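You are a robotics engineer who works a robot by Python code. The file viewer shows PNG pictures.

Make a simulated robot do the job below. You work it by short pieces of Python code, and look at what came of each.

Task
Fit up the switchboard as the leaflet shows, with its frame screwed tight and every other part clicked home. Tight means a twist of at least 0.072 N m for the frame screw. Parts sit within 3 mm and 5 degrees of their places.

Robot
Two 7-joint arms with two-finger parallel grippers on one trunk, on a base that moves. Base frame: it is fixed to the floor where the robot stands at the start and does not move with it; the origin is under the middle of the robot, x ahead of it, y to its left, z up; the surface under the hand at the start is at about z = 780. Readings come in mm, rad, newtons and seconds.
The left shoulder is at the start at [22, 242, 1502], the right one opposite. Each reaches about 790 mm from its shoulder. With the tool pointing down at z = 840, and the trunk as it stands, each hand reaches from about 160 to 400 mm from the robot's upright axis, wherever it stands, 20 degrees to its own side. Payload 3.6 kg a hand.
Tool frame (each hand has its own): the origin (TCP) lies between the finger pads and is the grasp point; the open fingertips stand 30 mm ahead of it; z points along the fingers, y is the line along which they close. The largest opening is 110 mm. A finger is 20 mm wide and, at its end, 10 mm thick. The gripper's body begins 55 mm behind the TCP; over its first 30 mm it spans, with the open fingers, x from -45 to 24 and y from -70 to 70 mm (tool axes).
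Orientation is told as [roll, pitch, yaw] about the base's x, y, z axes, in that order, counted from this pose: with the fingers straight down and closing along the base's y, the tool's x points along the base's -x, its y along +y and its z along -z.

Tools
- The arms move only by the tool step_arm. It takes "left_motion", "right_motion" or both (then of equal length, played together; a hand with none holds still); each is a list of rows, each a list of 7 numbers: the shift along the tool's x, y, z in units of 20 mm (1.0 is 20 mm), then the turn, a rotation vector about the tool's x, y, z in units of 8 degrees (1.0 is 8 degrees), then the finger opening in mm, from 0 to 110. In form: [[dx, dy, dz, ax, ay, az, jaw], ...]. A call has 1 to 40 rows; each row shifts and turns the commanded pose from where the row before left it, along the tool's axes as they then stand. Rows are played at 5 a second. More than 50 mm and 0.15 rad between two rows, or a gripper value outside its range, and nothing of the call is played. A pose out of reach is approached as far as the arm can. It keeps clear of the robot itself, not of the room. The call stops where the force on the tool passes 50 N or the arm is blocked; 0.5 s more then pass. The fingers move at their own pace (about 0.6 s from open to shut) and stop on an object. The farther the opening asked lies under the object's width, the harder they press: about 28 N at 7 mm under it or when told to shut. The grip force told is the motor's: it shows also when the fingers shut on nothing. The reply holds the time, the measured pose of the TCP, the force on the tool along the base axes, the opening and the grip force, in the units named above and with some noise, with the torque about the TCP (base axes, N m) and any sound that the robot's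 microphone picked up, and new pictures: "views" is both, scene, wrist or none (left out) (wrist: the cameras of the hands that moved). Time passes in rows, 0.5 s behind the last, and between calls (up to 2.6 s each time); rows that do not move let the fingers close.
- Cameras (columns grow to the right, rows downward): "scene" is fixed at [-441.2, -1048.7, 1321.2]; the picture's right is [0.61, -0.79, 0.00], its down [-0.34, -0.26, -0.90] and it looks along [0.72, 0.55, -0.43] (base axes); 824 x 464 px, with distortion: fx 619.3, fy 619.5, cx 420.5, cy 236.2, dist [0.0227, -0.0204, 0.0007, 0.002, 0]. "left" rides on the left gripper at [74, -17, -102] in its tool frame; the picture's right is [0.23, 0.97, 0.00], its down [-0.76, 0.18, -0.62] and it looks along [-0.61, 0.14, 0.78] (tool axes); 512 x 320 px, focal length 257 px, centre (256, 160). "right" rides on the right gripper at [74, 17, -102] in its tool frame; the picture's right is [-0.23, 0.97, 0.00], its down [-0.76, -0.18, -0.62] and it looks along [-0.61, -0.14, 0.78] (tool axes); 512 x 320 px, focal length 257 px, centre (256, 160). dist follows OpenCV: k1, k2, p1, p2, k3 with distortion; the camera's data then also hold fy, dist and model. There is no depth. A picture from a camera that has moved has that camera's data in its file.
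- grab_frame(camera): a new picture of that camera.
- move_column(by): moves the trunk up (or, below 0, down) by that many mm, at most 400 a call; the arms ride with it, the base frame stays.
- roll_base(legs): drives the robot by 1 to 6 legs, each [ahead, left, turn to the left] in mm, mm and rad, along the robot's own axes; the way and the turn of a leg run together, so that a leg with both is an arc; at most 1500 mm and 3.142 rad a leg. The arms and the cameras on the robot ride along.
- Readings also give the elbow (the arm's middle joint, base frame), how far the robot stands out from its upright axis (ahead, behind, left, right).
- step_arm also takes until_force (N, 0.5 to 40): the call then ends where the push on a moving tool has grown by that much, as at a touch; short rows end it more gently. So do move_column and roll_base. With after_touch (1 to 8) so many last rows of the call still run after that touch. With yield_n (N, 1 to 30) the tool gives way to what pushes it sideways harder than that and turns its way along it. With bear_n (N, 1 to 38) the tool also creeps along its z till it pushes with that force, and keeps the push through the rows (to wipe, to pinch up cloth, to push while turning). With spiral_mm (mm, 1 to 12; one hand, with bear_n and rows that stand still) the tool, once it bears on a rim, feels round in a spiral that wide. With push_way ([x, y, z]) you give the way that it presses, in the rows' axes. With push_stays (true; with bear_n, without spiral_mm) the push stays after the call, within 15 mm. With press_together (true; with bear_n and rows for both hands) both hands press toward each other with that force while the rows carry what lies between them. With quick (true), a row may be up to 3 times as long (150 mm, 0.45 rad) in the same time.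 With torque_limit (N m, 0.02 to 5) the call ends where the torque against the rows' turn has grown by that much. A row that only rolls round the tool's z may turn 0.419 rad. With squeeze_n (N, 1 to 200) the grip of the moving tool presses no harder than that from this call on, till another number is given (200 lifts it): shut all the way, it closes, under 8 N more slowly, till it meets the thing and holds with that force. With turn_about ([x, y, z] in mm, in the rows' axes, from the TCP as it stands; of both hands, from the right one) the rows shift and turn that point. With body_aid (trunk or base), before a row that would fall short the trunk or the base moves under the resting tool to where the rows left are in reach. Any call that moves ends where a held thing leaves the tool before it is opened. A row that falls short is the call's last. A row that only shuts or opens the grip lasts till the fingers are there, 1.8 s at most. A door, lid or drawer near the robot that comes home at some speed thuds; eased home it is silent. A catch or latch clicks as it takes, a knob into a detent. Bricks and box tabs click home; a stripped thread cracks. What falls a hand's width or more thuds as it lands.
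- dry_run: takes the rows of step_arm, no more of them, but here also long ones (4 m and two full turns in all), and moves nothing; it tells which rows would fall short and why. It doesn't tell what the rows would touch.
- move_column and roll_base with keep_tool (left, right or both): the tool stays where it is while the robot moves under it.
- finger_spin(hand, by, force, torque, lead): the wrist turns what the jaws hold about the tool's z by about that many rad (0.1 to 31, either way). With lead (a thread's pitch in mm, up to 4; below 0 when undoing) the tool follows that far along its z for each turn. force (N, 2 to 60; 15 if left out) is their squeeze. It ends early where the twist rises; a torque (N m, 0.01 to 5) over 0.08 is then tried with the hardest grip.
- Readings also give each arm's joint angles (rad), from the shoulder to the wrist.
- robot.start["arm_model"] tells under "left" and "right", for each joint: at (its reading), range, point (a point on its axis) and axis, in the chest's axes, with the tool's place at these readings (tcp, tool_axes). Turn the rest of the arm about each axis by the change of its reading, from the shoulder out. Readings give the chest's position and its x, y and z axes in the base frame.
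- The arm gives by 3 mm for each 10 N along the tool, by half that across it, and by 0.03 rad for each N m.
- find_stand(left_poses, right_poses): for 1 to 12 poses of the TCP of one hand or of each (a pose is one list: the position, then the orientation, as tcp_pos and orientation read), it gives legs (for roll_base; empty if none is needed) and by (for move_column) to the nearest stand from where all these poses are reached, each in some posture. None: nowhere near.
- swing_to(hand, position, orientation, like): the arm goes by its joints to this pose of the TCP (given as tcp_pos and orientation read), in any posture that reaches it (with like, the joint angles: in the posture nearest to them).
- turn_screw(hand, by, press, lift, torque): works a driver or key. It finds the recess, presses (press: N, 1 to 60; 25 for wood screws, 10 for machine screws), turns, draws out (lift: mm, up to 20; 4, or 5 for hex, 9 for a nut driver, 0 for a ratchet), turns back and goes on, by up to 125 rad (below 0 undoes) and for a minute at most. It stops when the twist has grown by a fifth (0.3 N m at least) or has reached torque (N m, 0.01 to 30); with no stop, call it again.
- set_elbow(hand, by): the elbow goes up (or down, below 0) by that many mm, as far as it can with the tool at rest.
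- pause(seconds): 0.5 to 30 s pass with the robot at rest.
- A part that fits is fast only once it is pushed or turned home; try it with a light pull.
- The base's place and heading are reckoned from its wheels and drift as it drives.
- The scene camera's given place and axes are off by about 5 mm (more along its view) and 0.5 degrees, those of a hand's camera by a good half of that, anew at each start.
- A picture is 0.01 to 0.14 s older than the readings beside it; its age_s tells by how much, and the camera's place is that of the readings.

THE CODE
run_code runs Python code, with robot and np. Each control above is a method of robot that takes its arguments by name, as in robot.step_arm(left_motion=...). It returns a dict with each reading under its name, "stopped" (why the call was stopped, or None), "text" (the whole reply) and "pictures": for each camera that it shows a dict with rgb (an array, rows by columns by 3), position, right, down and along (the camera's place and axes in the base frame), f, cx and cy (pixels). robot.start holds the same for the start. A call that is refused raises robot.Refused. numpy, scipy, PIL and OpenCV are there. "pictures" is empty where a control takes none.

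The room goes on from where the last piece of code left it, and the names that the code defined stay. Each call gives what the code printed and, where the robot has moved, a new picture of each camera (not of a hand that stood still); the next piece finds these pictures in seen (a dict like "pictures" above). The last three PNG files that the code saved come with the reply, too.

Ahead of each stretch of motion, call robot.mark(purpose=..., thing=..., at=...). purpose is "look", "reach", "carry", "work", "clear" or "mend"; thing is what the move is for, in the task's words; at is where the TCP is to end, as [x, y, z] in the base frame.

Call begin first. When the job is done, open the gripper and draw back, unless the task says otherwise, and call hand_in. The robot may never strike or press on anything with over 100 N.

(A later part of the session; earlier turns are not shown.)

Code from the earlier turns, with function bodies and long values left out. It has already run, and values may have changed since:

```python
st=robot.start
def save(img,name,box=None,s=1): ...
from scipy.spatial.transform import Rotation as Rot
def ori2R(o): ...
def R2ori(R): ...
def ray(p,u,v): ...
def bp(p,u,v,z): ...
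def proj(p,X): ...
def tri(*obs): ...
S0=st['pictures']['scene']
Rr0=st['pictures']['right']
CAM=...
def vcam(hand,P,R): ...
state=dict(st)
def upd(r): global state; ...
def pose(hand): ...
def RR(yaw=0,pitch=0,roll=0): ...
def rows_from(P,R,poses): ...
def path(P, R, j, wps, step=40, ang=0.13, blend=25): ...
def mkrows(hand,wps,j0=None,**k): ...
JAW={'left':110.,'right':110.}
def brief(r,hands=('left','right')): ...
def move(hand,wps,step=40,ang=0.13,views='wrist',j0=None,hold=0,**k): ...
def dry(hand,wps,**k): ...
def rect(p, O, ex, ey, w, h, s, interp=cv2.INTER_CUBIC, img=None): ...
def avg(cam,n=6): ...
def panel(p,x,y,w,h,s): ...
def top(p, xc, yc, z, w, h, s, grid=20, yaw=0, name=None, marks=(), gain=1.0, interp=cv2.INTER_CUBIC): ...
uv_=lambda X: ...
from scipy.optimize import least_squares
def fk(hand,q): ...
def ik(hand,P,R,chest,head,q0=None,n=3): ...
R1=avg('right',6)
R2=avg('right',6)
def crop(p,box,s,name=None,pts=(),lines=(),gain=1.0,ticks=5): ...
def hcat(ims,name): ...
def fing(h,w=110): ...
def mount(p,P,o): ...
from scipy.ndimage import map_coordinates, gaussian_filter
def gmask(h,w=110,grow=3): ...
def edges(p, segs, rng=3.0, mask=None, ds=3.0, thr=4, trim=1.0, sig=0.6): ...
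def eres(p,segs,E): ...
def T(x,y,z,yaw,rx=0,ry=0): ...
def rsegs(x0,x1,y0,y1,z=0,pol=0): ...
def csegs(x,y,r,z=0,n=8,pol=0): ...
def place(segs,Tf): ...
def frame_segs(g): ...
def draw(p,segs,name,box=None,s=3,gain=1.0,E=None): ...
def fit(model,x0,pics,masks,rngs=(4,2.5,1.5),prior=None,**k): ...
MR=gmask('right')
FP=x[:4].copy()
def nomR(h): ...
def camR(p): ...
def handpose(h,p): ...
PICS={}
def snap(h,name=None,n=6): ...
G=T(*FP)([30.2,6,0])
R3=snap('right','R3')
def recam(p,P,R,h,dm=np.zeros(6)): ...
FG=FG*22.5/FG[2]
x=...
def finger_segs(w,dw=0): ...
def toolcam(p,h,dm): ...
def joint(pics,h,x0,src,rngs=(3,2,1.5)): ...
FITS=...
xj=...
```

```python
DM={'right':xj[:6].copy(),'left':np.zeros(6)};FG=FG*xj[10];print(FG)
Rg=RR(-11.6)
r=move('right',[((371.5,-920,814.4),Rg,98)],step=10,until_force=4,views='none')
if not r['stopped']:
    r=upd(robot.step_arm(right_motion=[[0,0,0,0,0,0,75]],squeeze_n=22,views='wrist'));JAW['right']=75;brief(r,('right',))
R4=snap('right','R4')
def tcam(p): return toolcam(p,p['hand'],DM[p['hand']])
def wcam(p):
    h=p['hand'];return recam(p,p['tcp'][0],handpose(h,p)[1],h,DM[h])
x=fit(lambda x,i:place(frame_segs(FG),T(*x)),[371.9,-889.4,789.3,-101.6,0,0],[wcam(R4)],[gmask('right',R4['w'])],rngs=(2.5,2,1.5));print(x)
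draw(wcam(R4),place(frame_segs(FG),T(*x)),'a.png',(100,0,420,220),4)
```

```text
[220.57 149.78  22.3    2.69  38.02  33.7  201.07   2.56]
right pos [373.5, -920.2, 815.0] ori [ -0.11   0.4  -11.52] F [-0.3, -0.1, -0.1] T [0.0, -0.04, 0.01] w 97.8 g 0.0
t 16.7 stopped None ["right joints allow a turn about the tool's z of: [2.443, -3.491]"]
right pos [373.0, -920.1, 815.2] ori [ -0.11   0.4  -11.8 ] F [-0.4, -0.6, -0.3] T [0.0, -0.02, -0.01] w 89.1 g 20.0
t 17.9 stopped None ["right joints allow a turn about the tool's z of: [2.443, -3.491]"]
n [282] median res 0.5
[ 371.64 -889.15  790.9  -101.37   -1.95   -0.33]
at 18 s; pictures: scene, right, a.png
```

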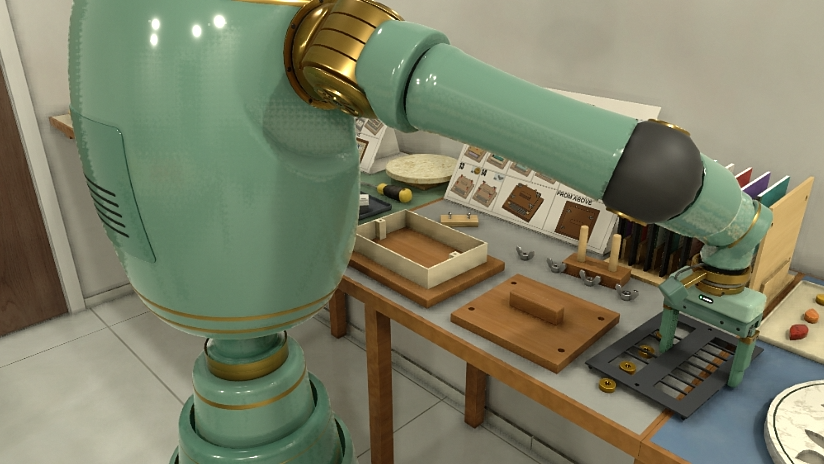

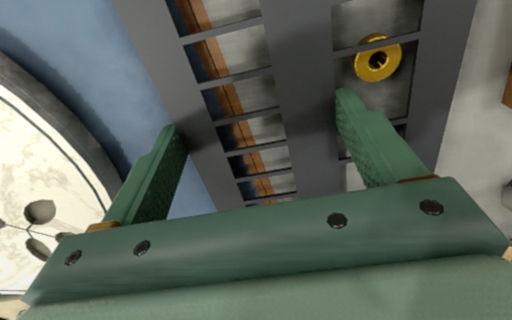

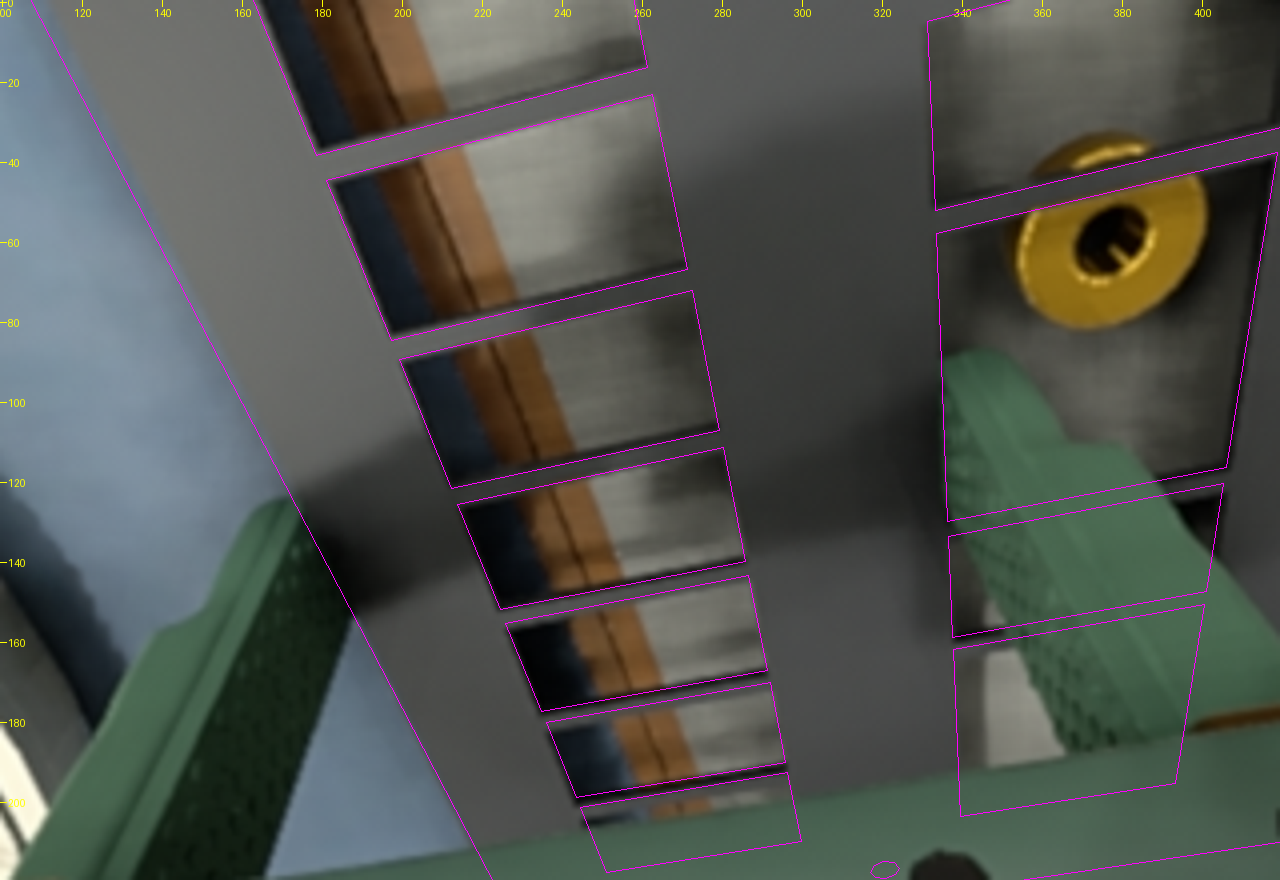

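```python
def escore(p,segs,mask=None,sig=0.7):
    if '_g' not in p or p.get('_gs')!=sig:
        img=np.asarray(p['rgb']).astype(float)
        p['_g']=(np.stack([gaussian_filter(img[...,k],sig,order=(0,1)) for k in range(3)]),np.stack([gaussian_filter(img[...,k],sig,order=(1,0)) for k in range(3)]));p['_gs']=sig
    gx,gy=p['_g'];A=np.array([s[0] for s in segs]);B=np.array([s[1] for s in segs]);n=np.maximum(1,(np.linalg.norm(B-A,axis=1)/3).astype(int))
    idx=np.repeat(np.arange(len(segs)),n);t=np.concatenate([(np.arange(k)+.5)/k for k in n])[:,None]
    X=A[idx]+t*(B-A)[idx];a=proj(p,X);d=proj(p,X+.01*(B-A)[idx])-a;d/=np.linalg.norm(d,axis=1)[:,None]
    ok=(a[:,0]>1)&(a[:,0]<gx.shape[2]-2)&(a[:,1]>1)&(a[:,1]<gx.shape[1]-2)&((X-p['position'])@p['along']>20)
    if mask is not None: ok[ok]=~mask[a[ok,1].astype(int),a[ok,0].astype(int)]
    a=a[ok];d=d[ok]
    g=np.array([map_coordinates(gy[k],[a[:,1],a[:,0]],order=1)*d[:,0]-map_coordinates(gx[k],[a[:,1],a[:,0]],order=1)*d[:,1] for k in range(3)])
    return np.sqrt(np.sqrt((g**2).mean(0))).mean() if len(a) else 0
import itertools
def coarse(p,segs,x0,steps,mask=None,sig=0.8):
    best=max(((escore(p,place(segs,T(*(np.array(x0)+d))),mask,sig),d) for d in map(np.array,itertools.product(*steps))),key=lambda a:a[0])
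    return np.array(x0)+best[1]
rg_=lambda a,s:np.arange(-a,a+1e-6,s)
c=wcam(R4);m=gmask('right',R4['w'])
x=coarse(c,frame_segs(FG),[371.9,-889.4,789.3,-101.6],[rg_(3,1),rg_(2,1),rg_(3,1),[0]],m)
x=fit(lambda x,i:place(frame_segs(FG),T(*x)),[*x,0,0],[c],[m],rngs=(2,1.5));print(x)
# box, origin at the middle of its rim
def box_segs(g):
    Lb,Wb,tw,hd_,hb=g
    return rsegs(-Wb/2,Wb/2,-Lb/2,Lb/2)+rsegs(-Wb/2+tw,Wb/2-tw,-Lb/2+tw,Lb/2-tw)+csegs(0,hd_/2,hb,n=6)+csegs(0,-hd_/2,hb,n=6)
Rr0.update(hand='right',tcp=(np.array(st['right_tcp_pos']),None),w=110);c0=wcam(Rr0)
BG=np.array([221,150,2.5,201.07,2.0])
x=coarse(c0,box_segs(BG),[389,-414,835,-9.5],[rg_(4,1),rg_(6,1),rg_(6,2),[0]],MR);print(x)
x=fit(lambda x,i:place(box_segs([x[4],x[5],x[6],201.07,x[7]]),T(*x[:4])),[*x,221,150,2.5,2],[c0],[MR],rngs=(2,1.5,1.2));print(x)
BG=np.array([x[4],x[5],x[6],201.07,x[7]])
draw(c0,place(box_segs(BG),T(*x[:4])),'a.png',(0,20,240,180),6)
xs=coarse(S0,box_segs(BG),[372,-420,x[2],-9.5],[rg_(14,1),rg_(14,1),[0],[0]]);xs=fit(lambda x,i:place(box_segs(BG),T(*x)),xs,[S0],[None],rngs=(2,1.2));print('scene',xs)
draw(S0,place(box_segs(BG),T(*xs)),'b.png',(330,195,510,310),7)
c1=wcam(R1);x1=coarse(c1,box_segs(BG),x[:4],[rg_(10,1),rg_(10,1),[0],[0]],MR);x1=fit(lambda x,i:place(box_segs(BG),T(*x)),x1,[c1],[MR],rngs=(2,1.2));print('R1',x1)
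draw(c1,place(box_segs(BG),T(*x1)),'c.png',(290,0,512,170),6)
```

```text
n [278] median res 0.27
[ 371.95 -889.29  790.63 -101.27   -0.06   -0.24]
[ 389.  -411.   839.    -9.5]
n [342] median res 0.16
[ 388.44 -410.94  837.14   -9.32  221.58  149.55    3.49    2.21]
n [488] median res 0.51
scene [ 380.22 -406.92  826.7    -9.57]
n [142] median res 0.06
R1 [ 384.85 -408.22  836.48   -9.15]
at 18 s; pictures: a.png, b.png, c.png
```

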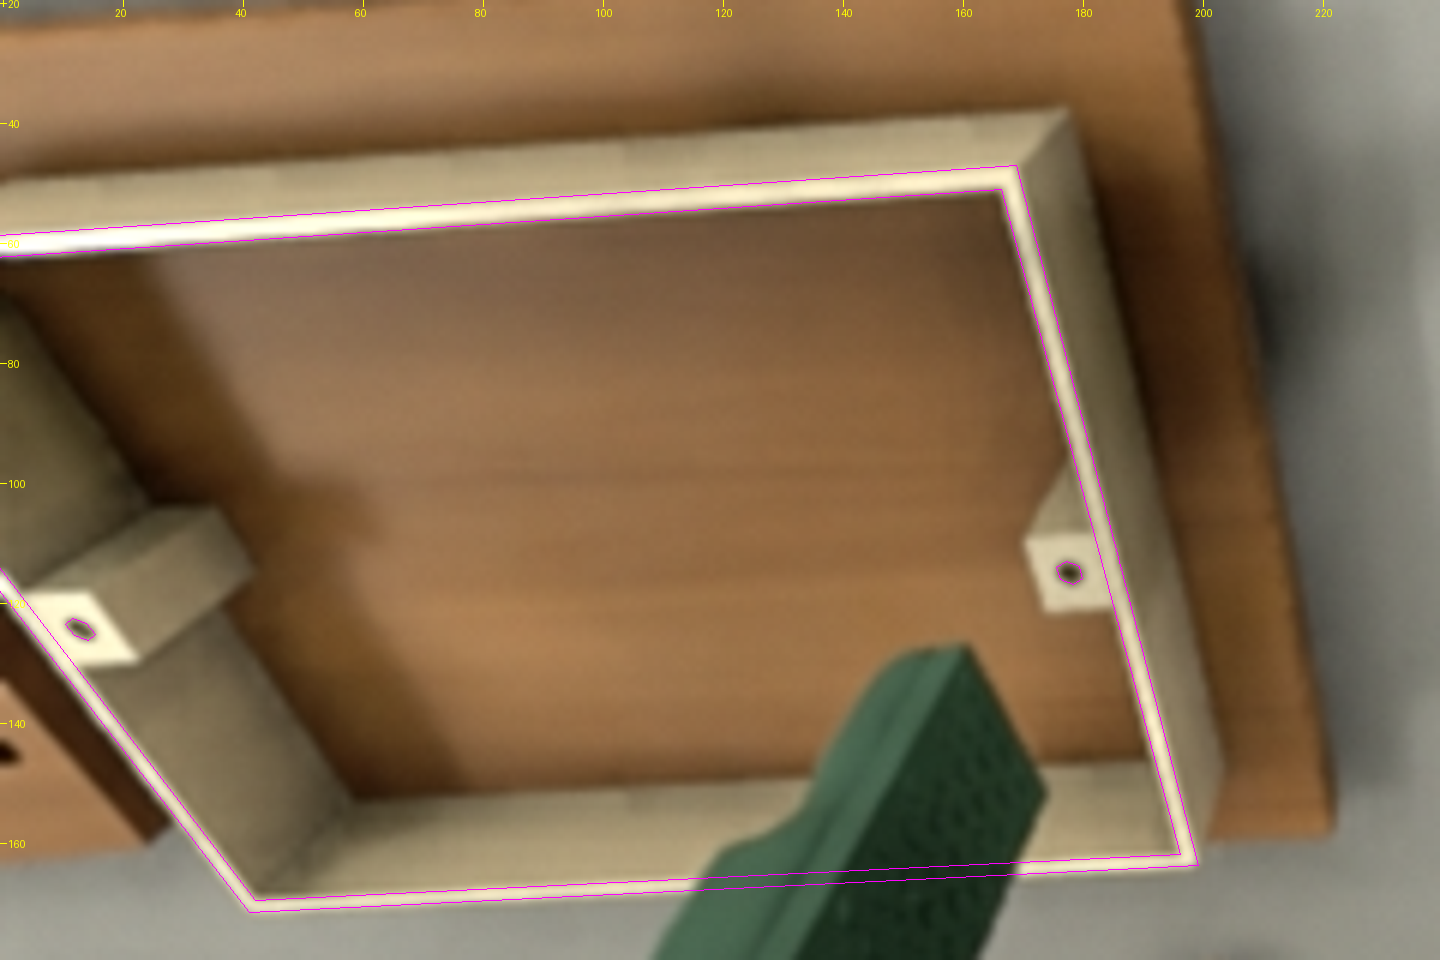

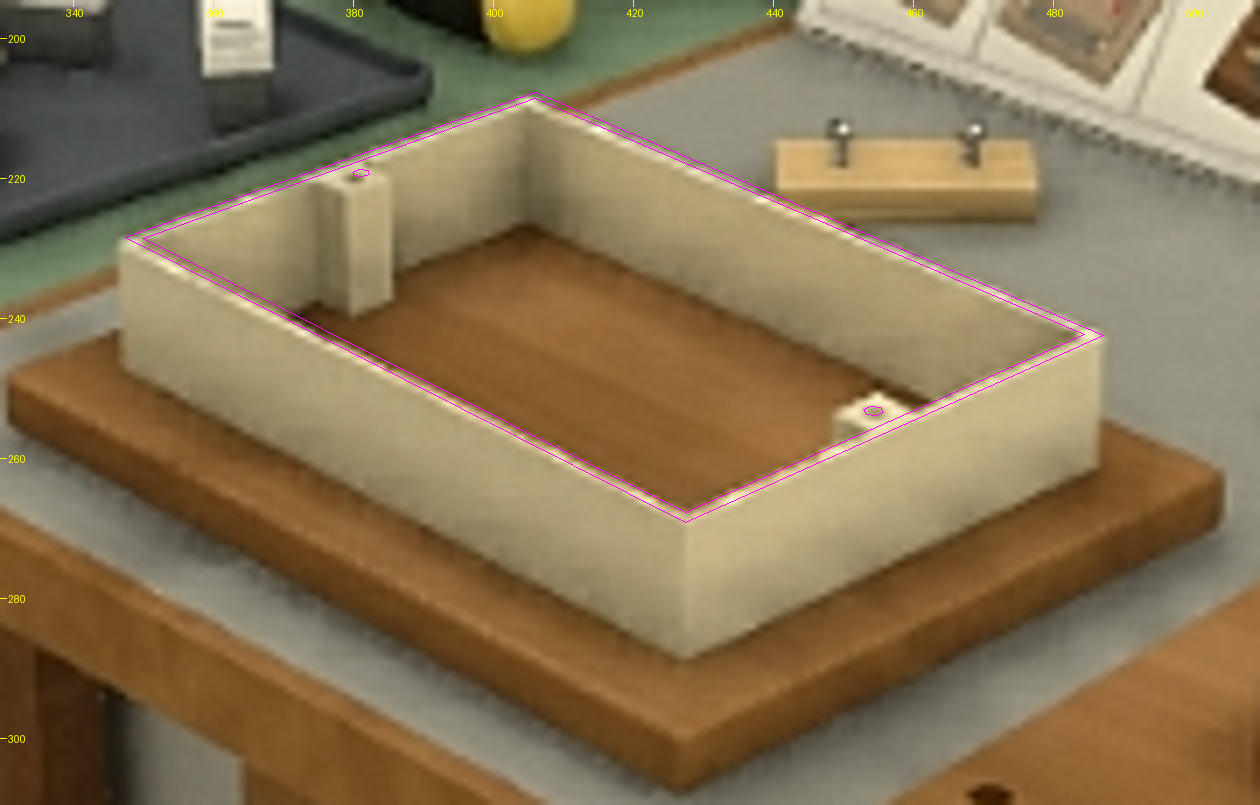

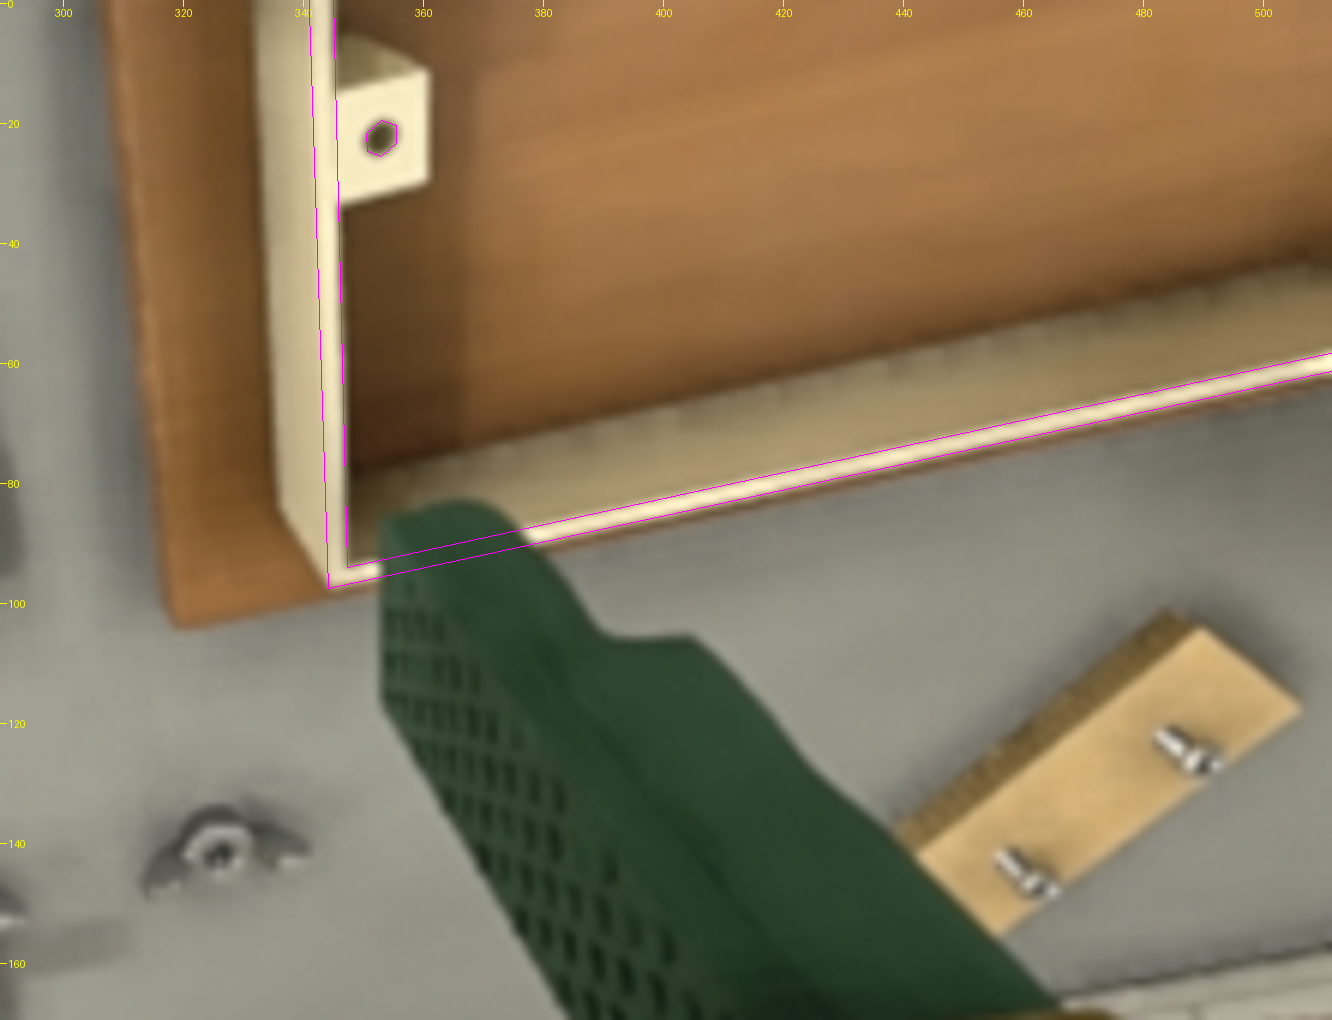

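```python
def resample(ps,P,R,j,n):
    if len(ps)==n: return ps
    allp=[[P,R,j]]+ps;out=[]
    for i in range(1,n+1):
        s=i/n*len(ps);k=min(int(s),len(ps)-1);f=s-k;a,b=allp[k],allp[k+1]
        out.append([a[0]+(b[0]-a[0])*f,a[1]@Rot.from_rotvec(Rot.from_matrix(a[1].T@b[1]).as_rotvec()*f).as_matrix(),a[2]+(b[2]-a[2])*f])
    return out
def rows2(lw,rw,step=40,ang=0.13,hold=0):
    ps={h:path(*pose(h),JAW[h],w,step=step,ang=ang) for h,w in(('left',lw),('right',rw))}
    n=max(len(p) for p in ps.values());out={}
    for h in ps:
        rows=rows_from(*pose(h),resample(ps[h],*pose(h),JAW[h],n));out[h+'_motion']=rows+[[0,0,0,0,0,0,rows[-1][6]]]*hold
    return out
def move2(lw,rw,step=40,ang=0.13,views='wrist',hold=0,check=True,**k):
    a=rows2(lw,rw,step,ang,hold)
    if check:
        t=robot.dry_run(**a)['text']
        if 'every row is in reach' not in t or 'short' in t: print(t);raise RuntimeError('reach')
    r=upd(robot.step_arm(**a,views=views,**k))
    for h in('left','right'): JAW[h]=a[h+'_motion'][-1][6]
    brief(r);return r
def H(P,R): M=np.eye(4);M[:3,:3]=R;M[:3,3]=P;return M
def HT(x): return H(x[:3],Rot.from_euler('xyz',[*(x[4:6] if len(x)>4 else(0,0)),x[3]],degrees=True).as_matrix())
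def TH_(M): a=Rot.from_matrix(M[:3,:3]).as_euler('xyz',degrees=True);return np.r_[M[:3,3],a[2],a[0],a[1]]
inv=np.linalg.inv
FH=inv(H(R4['tcp'][0],handpose('right',R4)[1]))@HT([371.95,-889.29,790.63,-101.27,-.06,-.24]);print(TH_(FH))
BOX=np.array([384.85,-408.2,836.5,-9.15])
Mh=HT(BOX+[0,0,3+28,0])@inv(FH);print(Mh[:3,3],np.degrees(R2ori(Mh[:3,:3])))
P,R=pose('right')
robot.mark(purpose='carry',thing='frame',at=[float(v) for v in Mh[:3,3]-[0,0,28]])
r=move('right',[(P+[0,0,25],None,None,12),(P+[-3,8,60],None,None,20)],views='wrist')
R5=snap('right','R5');c=tcam(R5)
print(fit(lambda x,i:place(frame_segs(FG),T(*x)),TH_(FH),[c],[gmask('right',R5['w'])],rngs=(2,1.5)))
```

```text
[   7.17   29.97   24.58  -90.43 -179.81    0.2 ]
[ 415.7  -406.05  891.95] [ 0.2   0.19 80.42]
right pos [369.5, -912.9, 875.6] ori [ -0.11   0.4  -11.92] F [-0.5, -0.2, -0.9] T [-0.01, 0.01, 0.0] w 89.1 g 19.9
t 19.4 stopped None ["right joints allow a turn about the tool's z of: [2.269, -3.665]"]
n [288] median res 0.16
[   6.88   30.18   25.01  -90.32 -179.51    0.14]
at 19 s; pictures: scene, right
```

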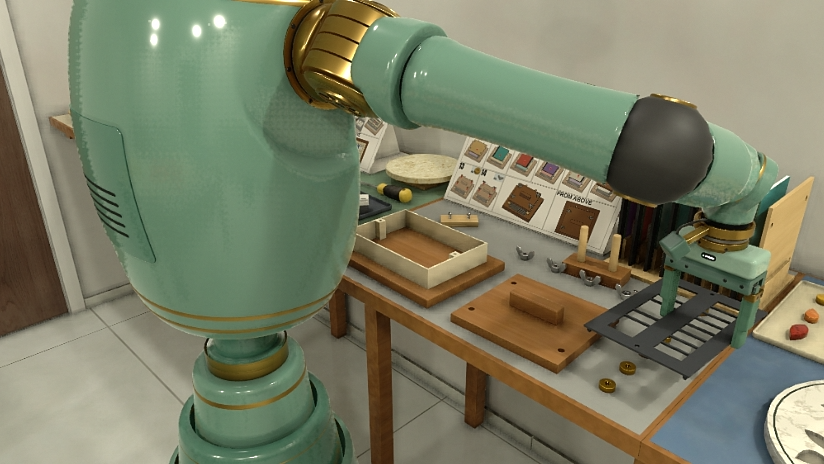

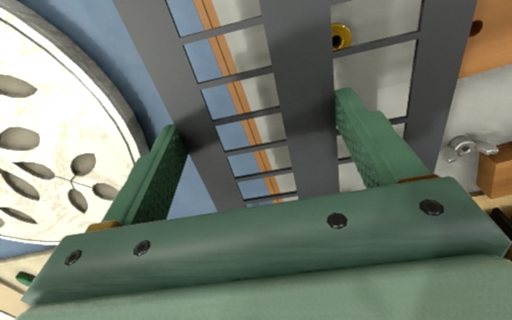

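```python
FH=HT([6.88,30.18,25.01,-90.32,-179.51,.14])
Mh=HT(BOX+[0,0,3+24,0])@inv(FH);Ph,Rh=Mh[:3,3],Mh[:3,:3]
rw=[((368,-860,925),RR(-5),None),((375,-780,940),RR(10),None),((405,-500,935),RR(72),None),(Ph+[-2,-20,22],Rh,None,25),(Ph,Rh,None,15)]
lw=[((425,-165,935),RR(-99,-15),110)]
r=move2(lw,rw,hold=1)
R6=snap('right','R6');L4=snap('left','L4')
save(L4['rgb'],'a.png',None,3)
```

```text
left pos [425.1, -166.0, 934.4] ori [  0.06 -14.84 -99.06] F [0.0, 0.3, 0.6] T [0.02, 0.0, 0.02] w 110.1 g 0.0
right pos [414.5, -405.0, 889.0] ori [-0.06  0.17 80.73] F [0.5, -0.7, -1.0] T [0.01, 0.0, -0.03] w 89.1 g 20.4
t 23.9 stopped None ["left joints allow a turn about the tool's z of: [3.491, -2.967]", "right joints allow a turn about the tool's z of: [2.443, -3.84]"]
at 24 s; pictures: scene, right, left, a.png
```

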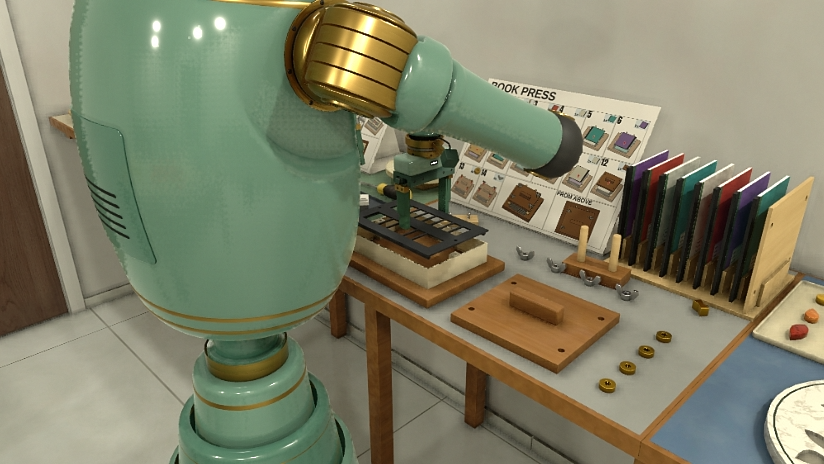

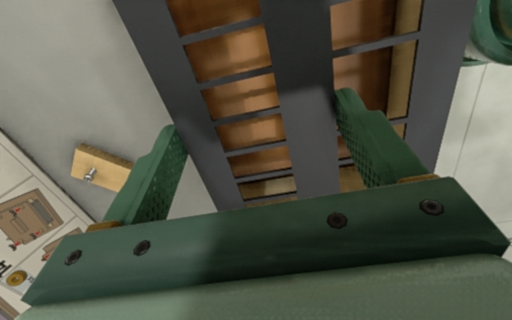

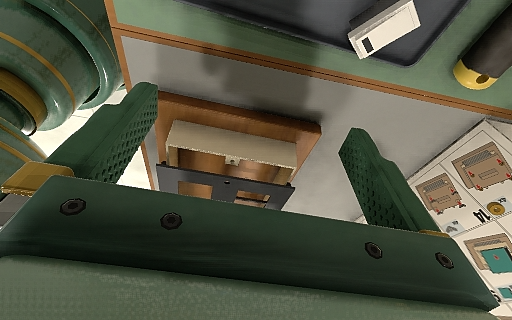

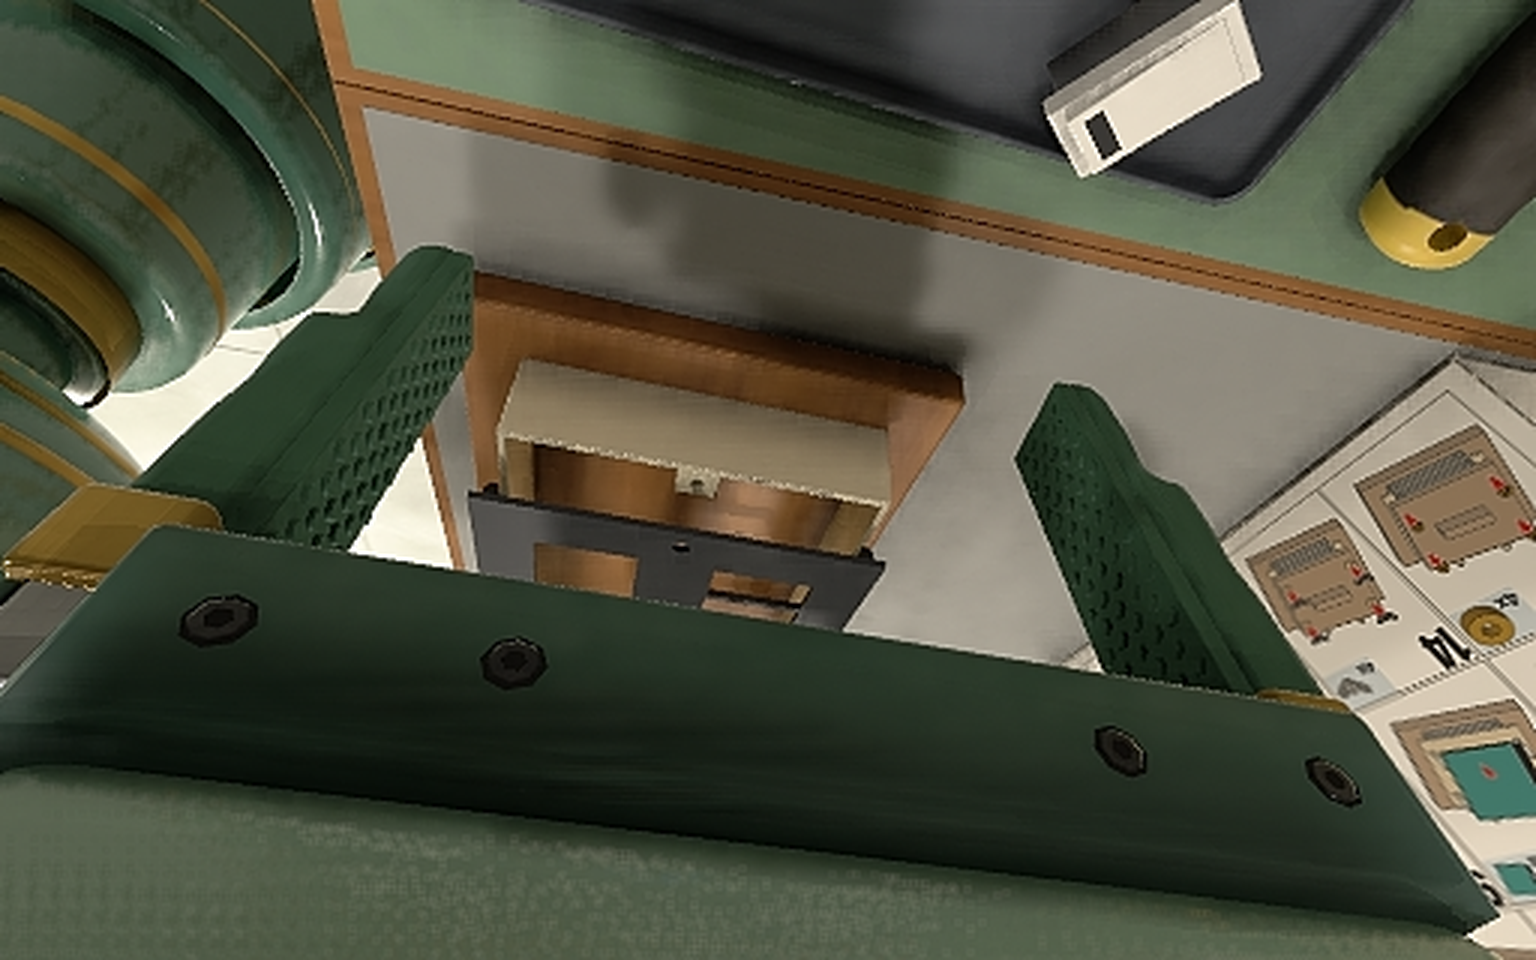

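```python
Fw=TH_(H(R6['tcp'][0],handpose('right',R6)[1])@FH);print('frame by right hand',Fw)
print(fit(lambda x,i:place(frame_segs(FG),T(*x)),TH_(FH),[tcam(R6)],[gmask('right',R6['w'])],rngs=(2,1.5)))
c=wcam(L4);Lb,Wb=220.8,149.7
ML2=gmask('left',110,1)
def boxL(hh=40):
    a,b=Wb/2,Lb/2
    return [((-a,b,-hh),(a,b,-hh),0),((-a,b,0),(-a,b,-hh),0),((a,b,0),(a,b,-hh),0),((-a,b,0),(-a,b-25,0),0),((a,b,0),(a,b-25,0),0),((-a+3,b-3,0),(-9,b-3,0),0),((a-3,b-3,0),(9,b-3,0),0)]+csegs(0,100.5,2.1,n=6)
xb=coarse(c,boxL(),BOX,[rg_(6,1),rg_(6,1),rg_(4,1),[0]],ML2);print(xb)
xb=fit(lambda x,i:place(boxL(x[4]),T(*x[:4])),[*xb,40],[c],[ML2],rngs=(2,1.5),ds=2);print('box L',xb)
xf=coarse(c,frame_segs(FG),Fw[:4],[rg_(6,1),rg_(6,1),rg_(4,1),[0]],ML2);print(xf)
xf=fit(lambda x,i:place(frame_segs(FG),T(*x)),xf,[c],[ML2],rngs=(2,1.2),ds=2);print('frame L',xf)
draw(c,place(frame_segs(FG),T(*xf))+place(boxL(xb[4]),T(*xb[:4])),'a.png',(145,100,315,220),9,gain=1.4)
crop(c,(145,100,315,220),9,'b.png',gain=1.4)
S2=avg('scene',6);crop(S2,(345,185,510,300),9,'c.png',gain=1.3)
```

```text
frame by right hand [ 383.51 -407.02  864.11   -8.93    0.28    0.05]
n [284] median res 0.27
[   6.83   29.99   25.08  -90.41 -179.5    -0.1 ]
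[ 382.85 -411.2   834.5    -9.15]
n [184] median res 0.09
box L [ 382.93 -408.41  836.04   -9.6    37.78]
[ 382.51 -408.02  866.11   -8.93]
n [229] median res 0.11
frame L [ 381.96 -407.    866.77   -9.36]
at 24 s; pictures: a.png, b.png, c.png
```

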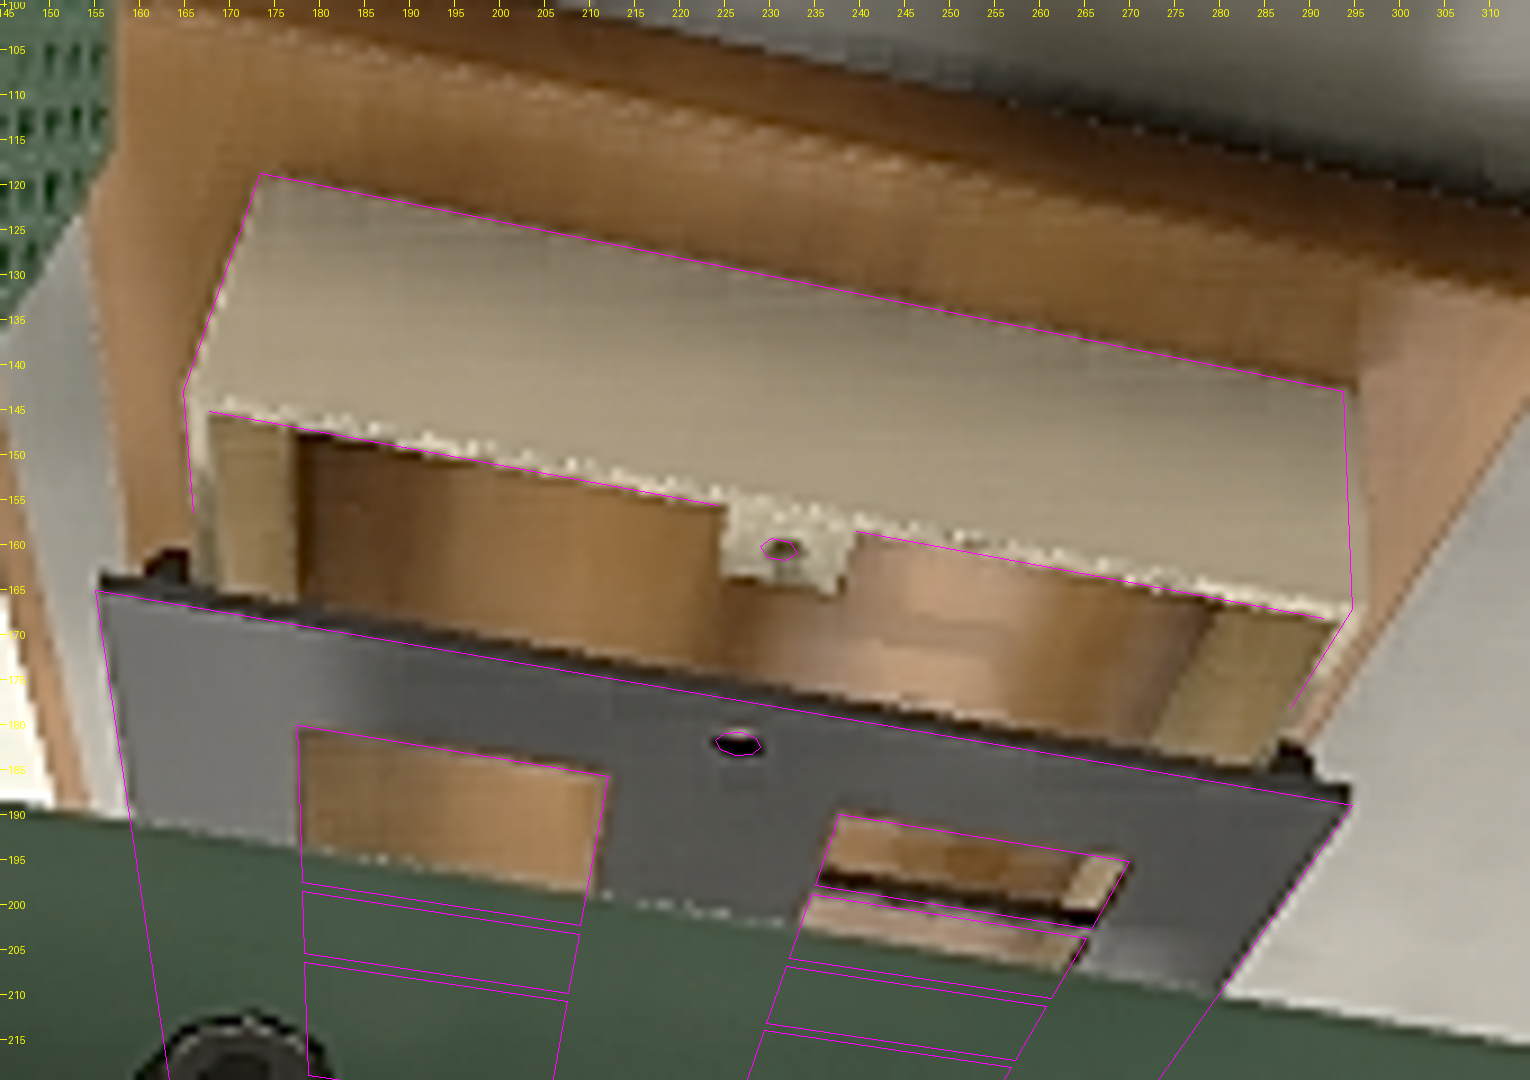

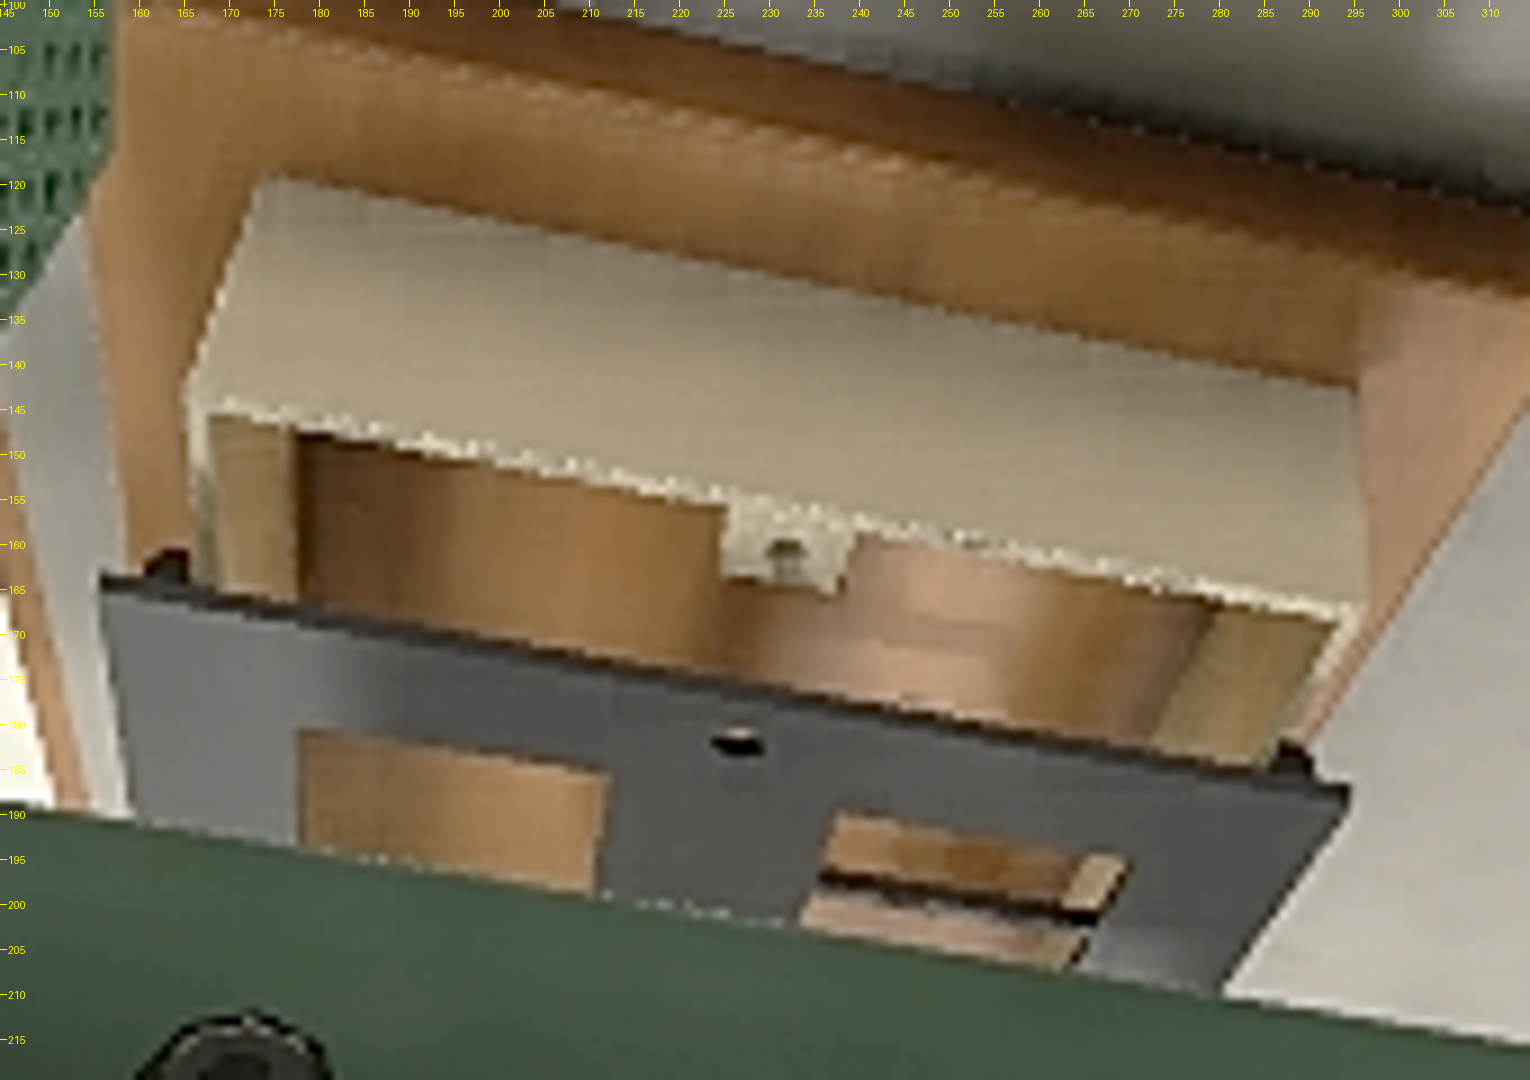

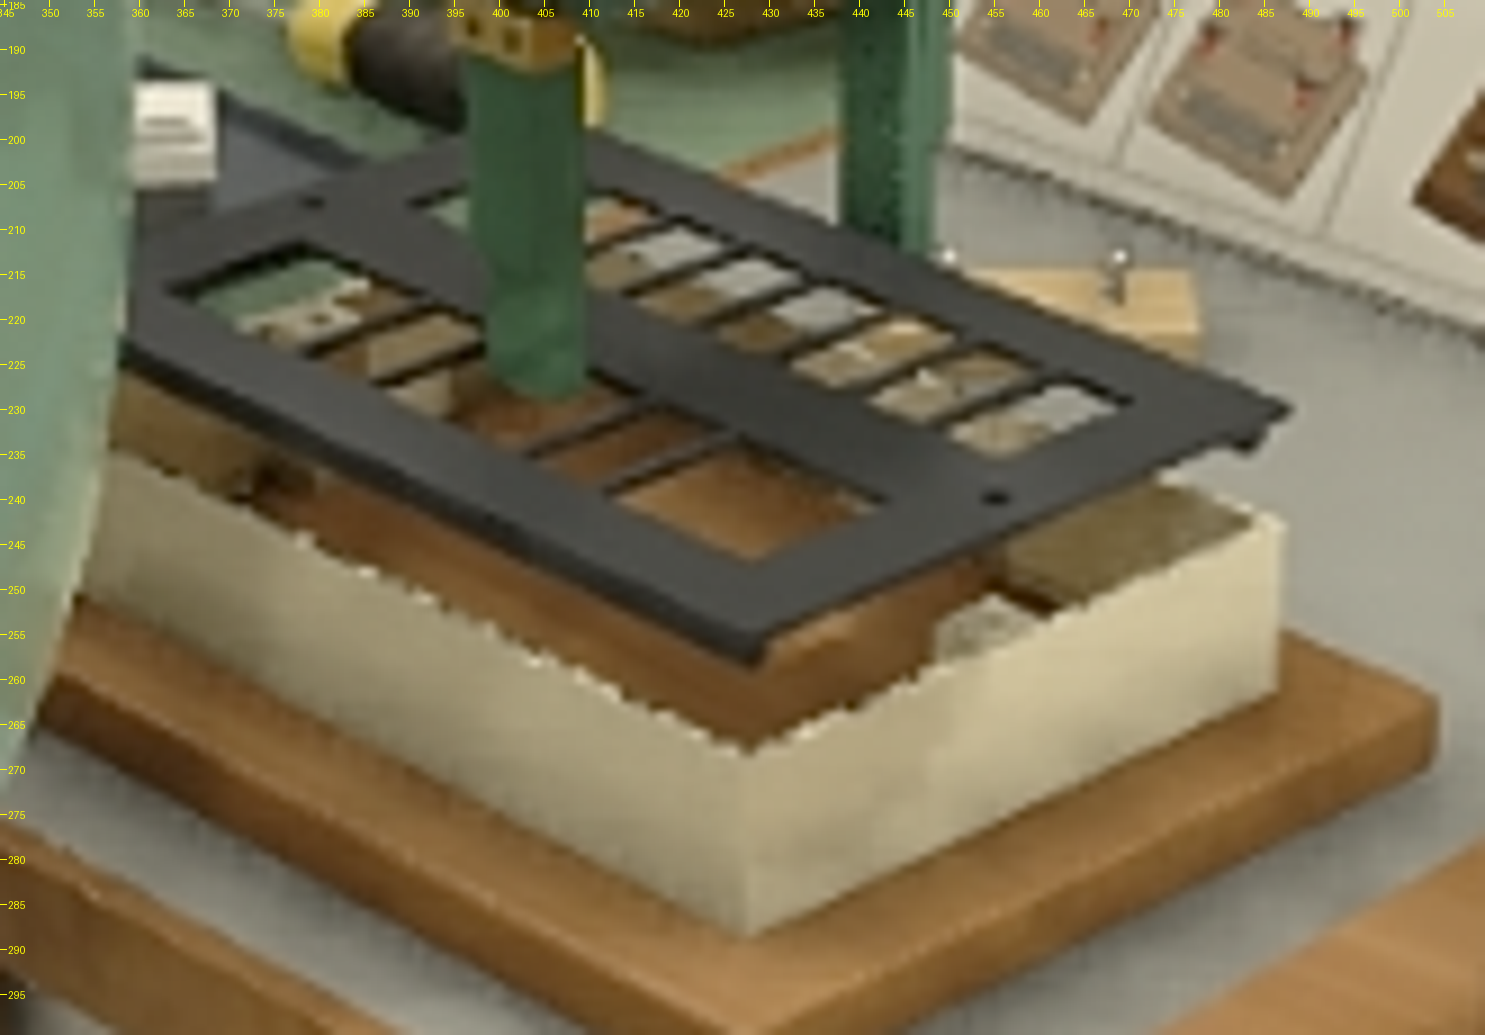

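```python
P,R=pose('right');Rn=Rot.from_euler('z',-.23,degrees=True).as_matrix()@R
r=move('right',[(P+[1.2,-1.3,-10],Rn,None,10),(P+[1.2,-1.3,-27],Rn,None,3)],until_force=3,views='wrist')
R7=snap('right','R7');L5=snap('left','L5');S3=avg('scene',4)
print('frame by right hand',TH_(H(R7['tcp'][0],handpose('right',R7)[1])@FH))
print(fit(lambda x,i:place(frame_segs(FG),T(*x)),TH_(FH),[tcam(R7)],[gmask('right',R7['w'])],rngs=(2,1.5)))
crop(L5,(145,100,315,220),8,'a.png',gain=1.4);crop(S3,(345,185,510,300),8,'b.png',gain=1.3)
```

```text
right pos [416.1, -406.4, 868.1] ori [-0.23  0.8  80.33] F [0.1, 1.0, 0.1] T [-0.01, 0.0, 0.0] w 89.1 g 20.3
t 26.1 stopped stopped in row 8 (right hand): the force on the tool changed by as much as was asked; the commanded pose now lies on the row's line, as far along as the tool got ["right joints allow a turn about the tool's z of: [2.443, -3.665]", "stopped in row 8 (right hand): the force on the tool changed by as much as was asked; the commanded pose now lies on the row's line, as far along as the tool got"]
frame by right hand [ 385.2  -408.44  843.1    -9.35   -0.24   -0.29]
n [293] median res 0.26
[   6.84   30.05   24.51  -90.29 -181.34   -0.11]
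at 26 s; pictures: scene, right, a.png, b.png
```

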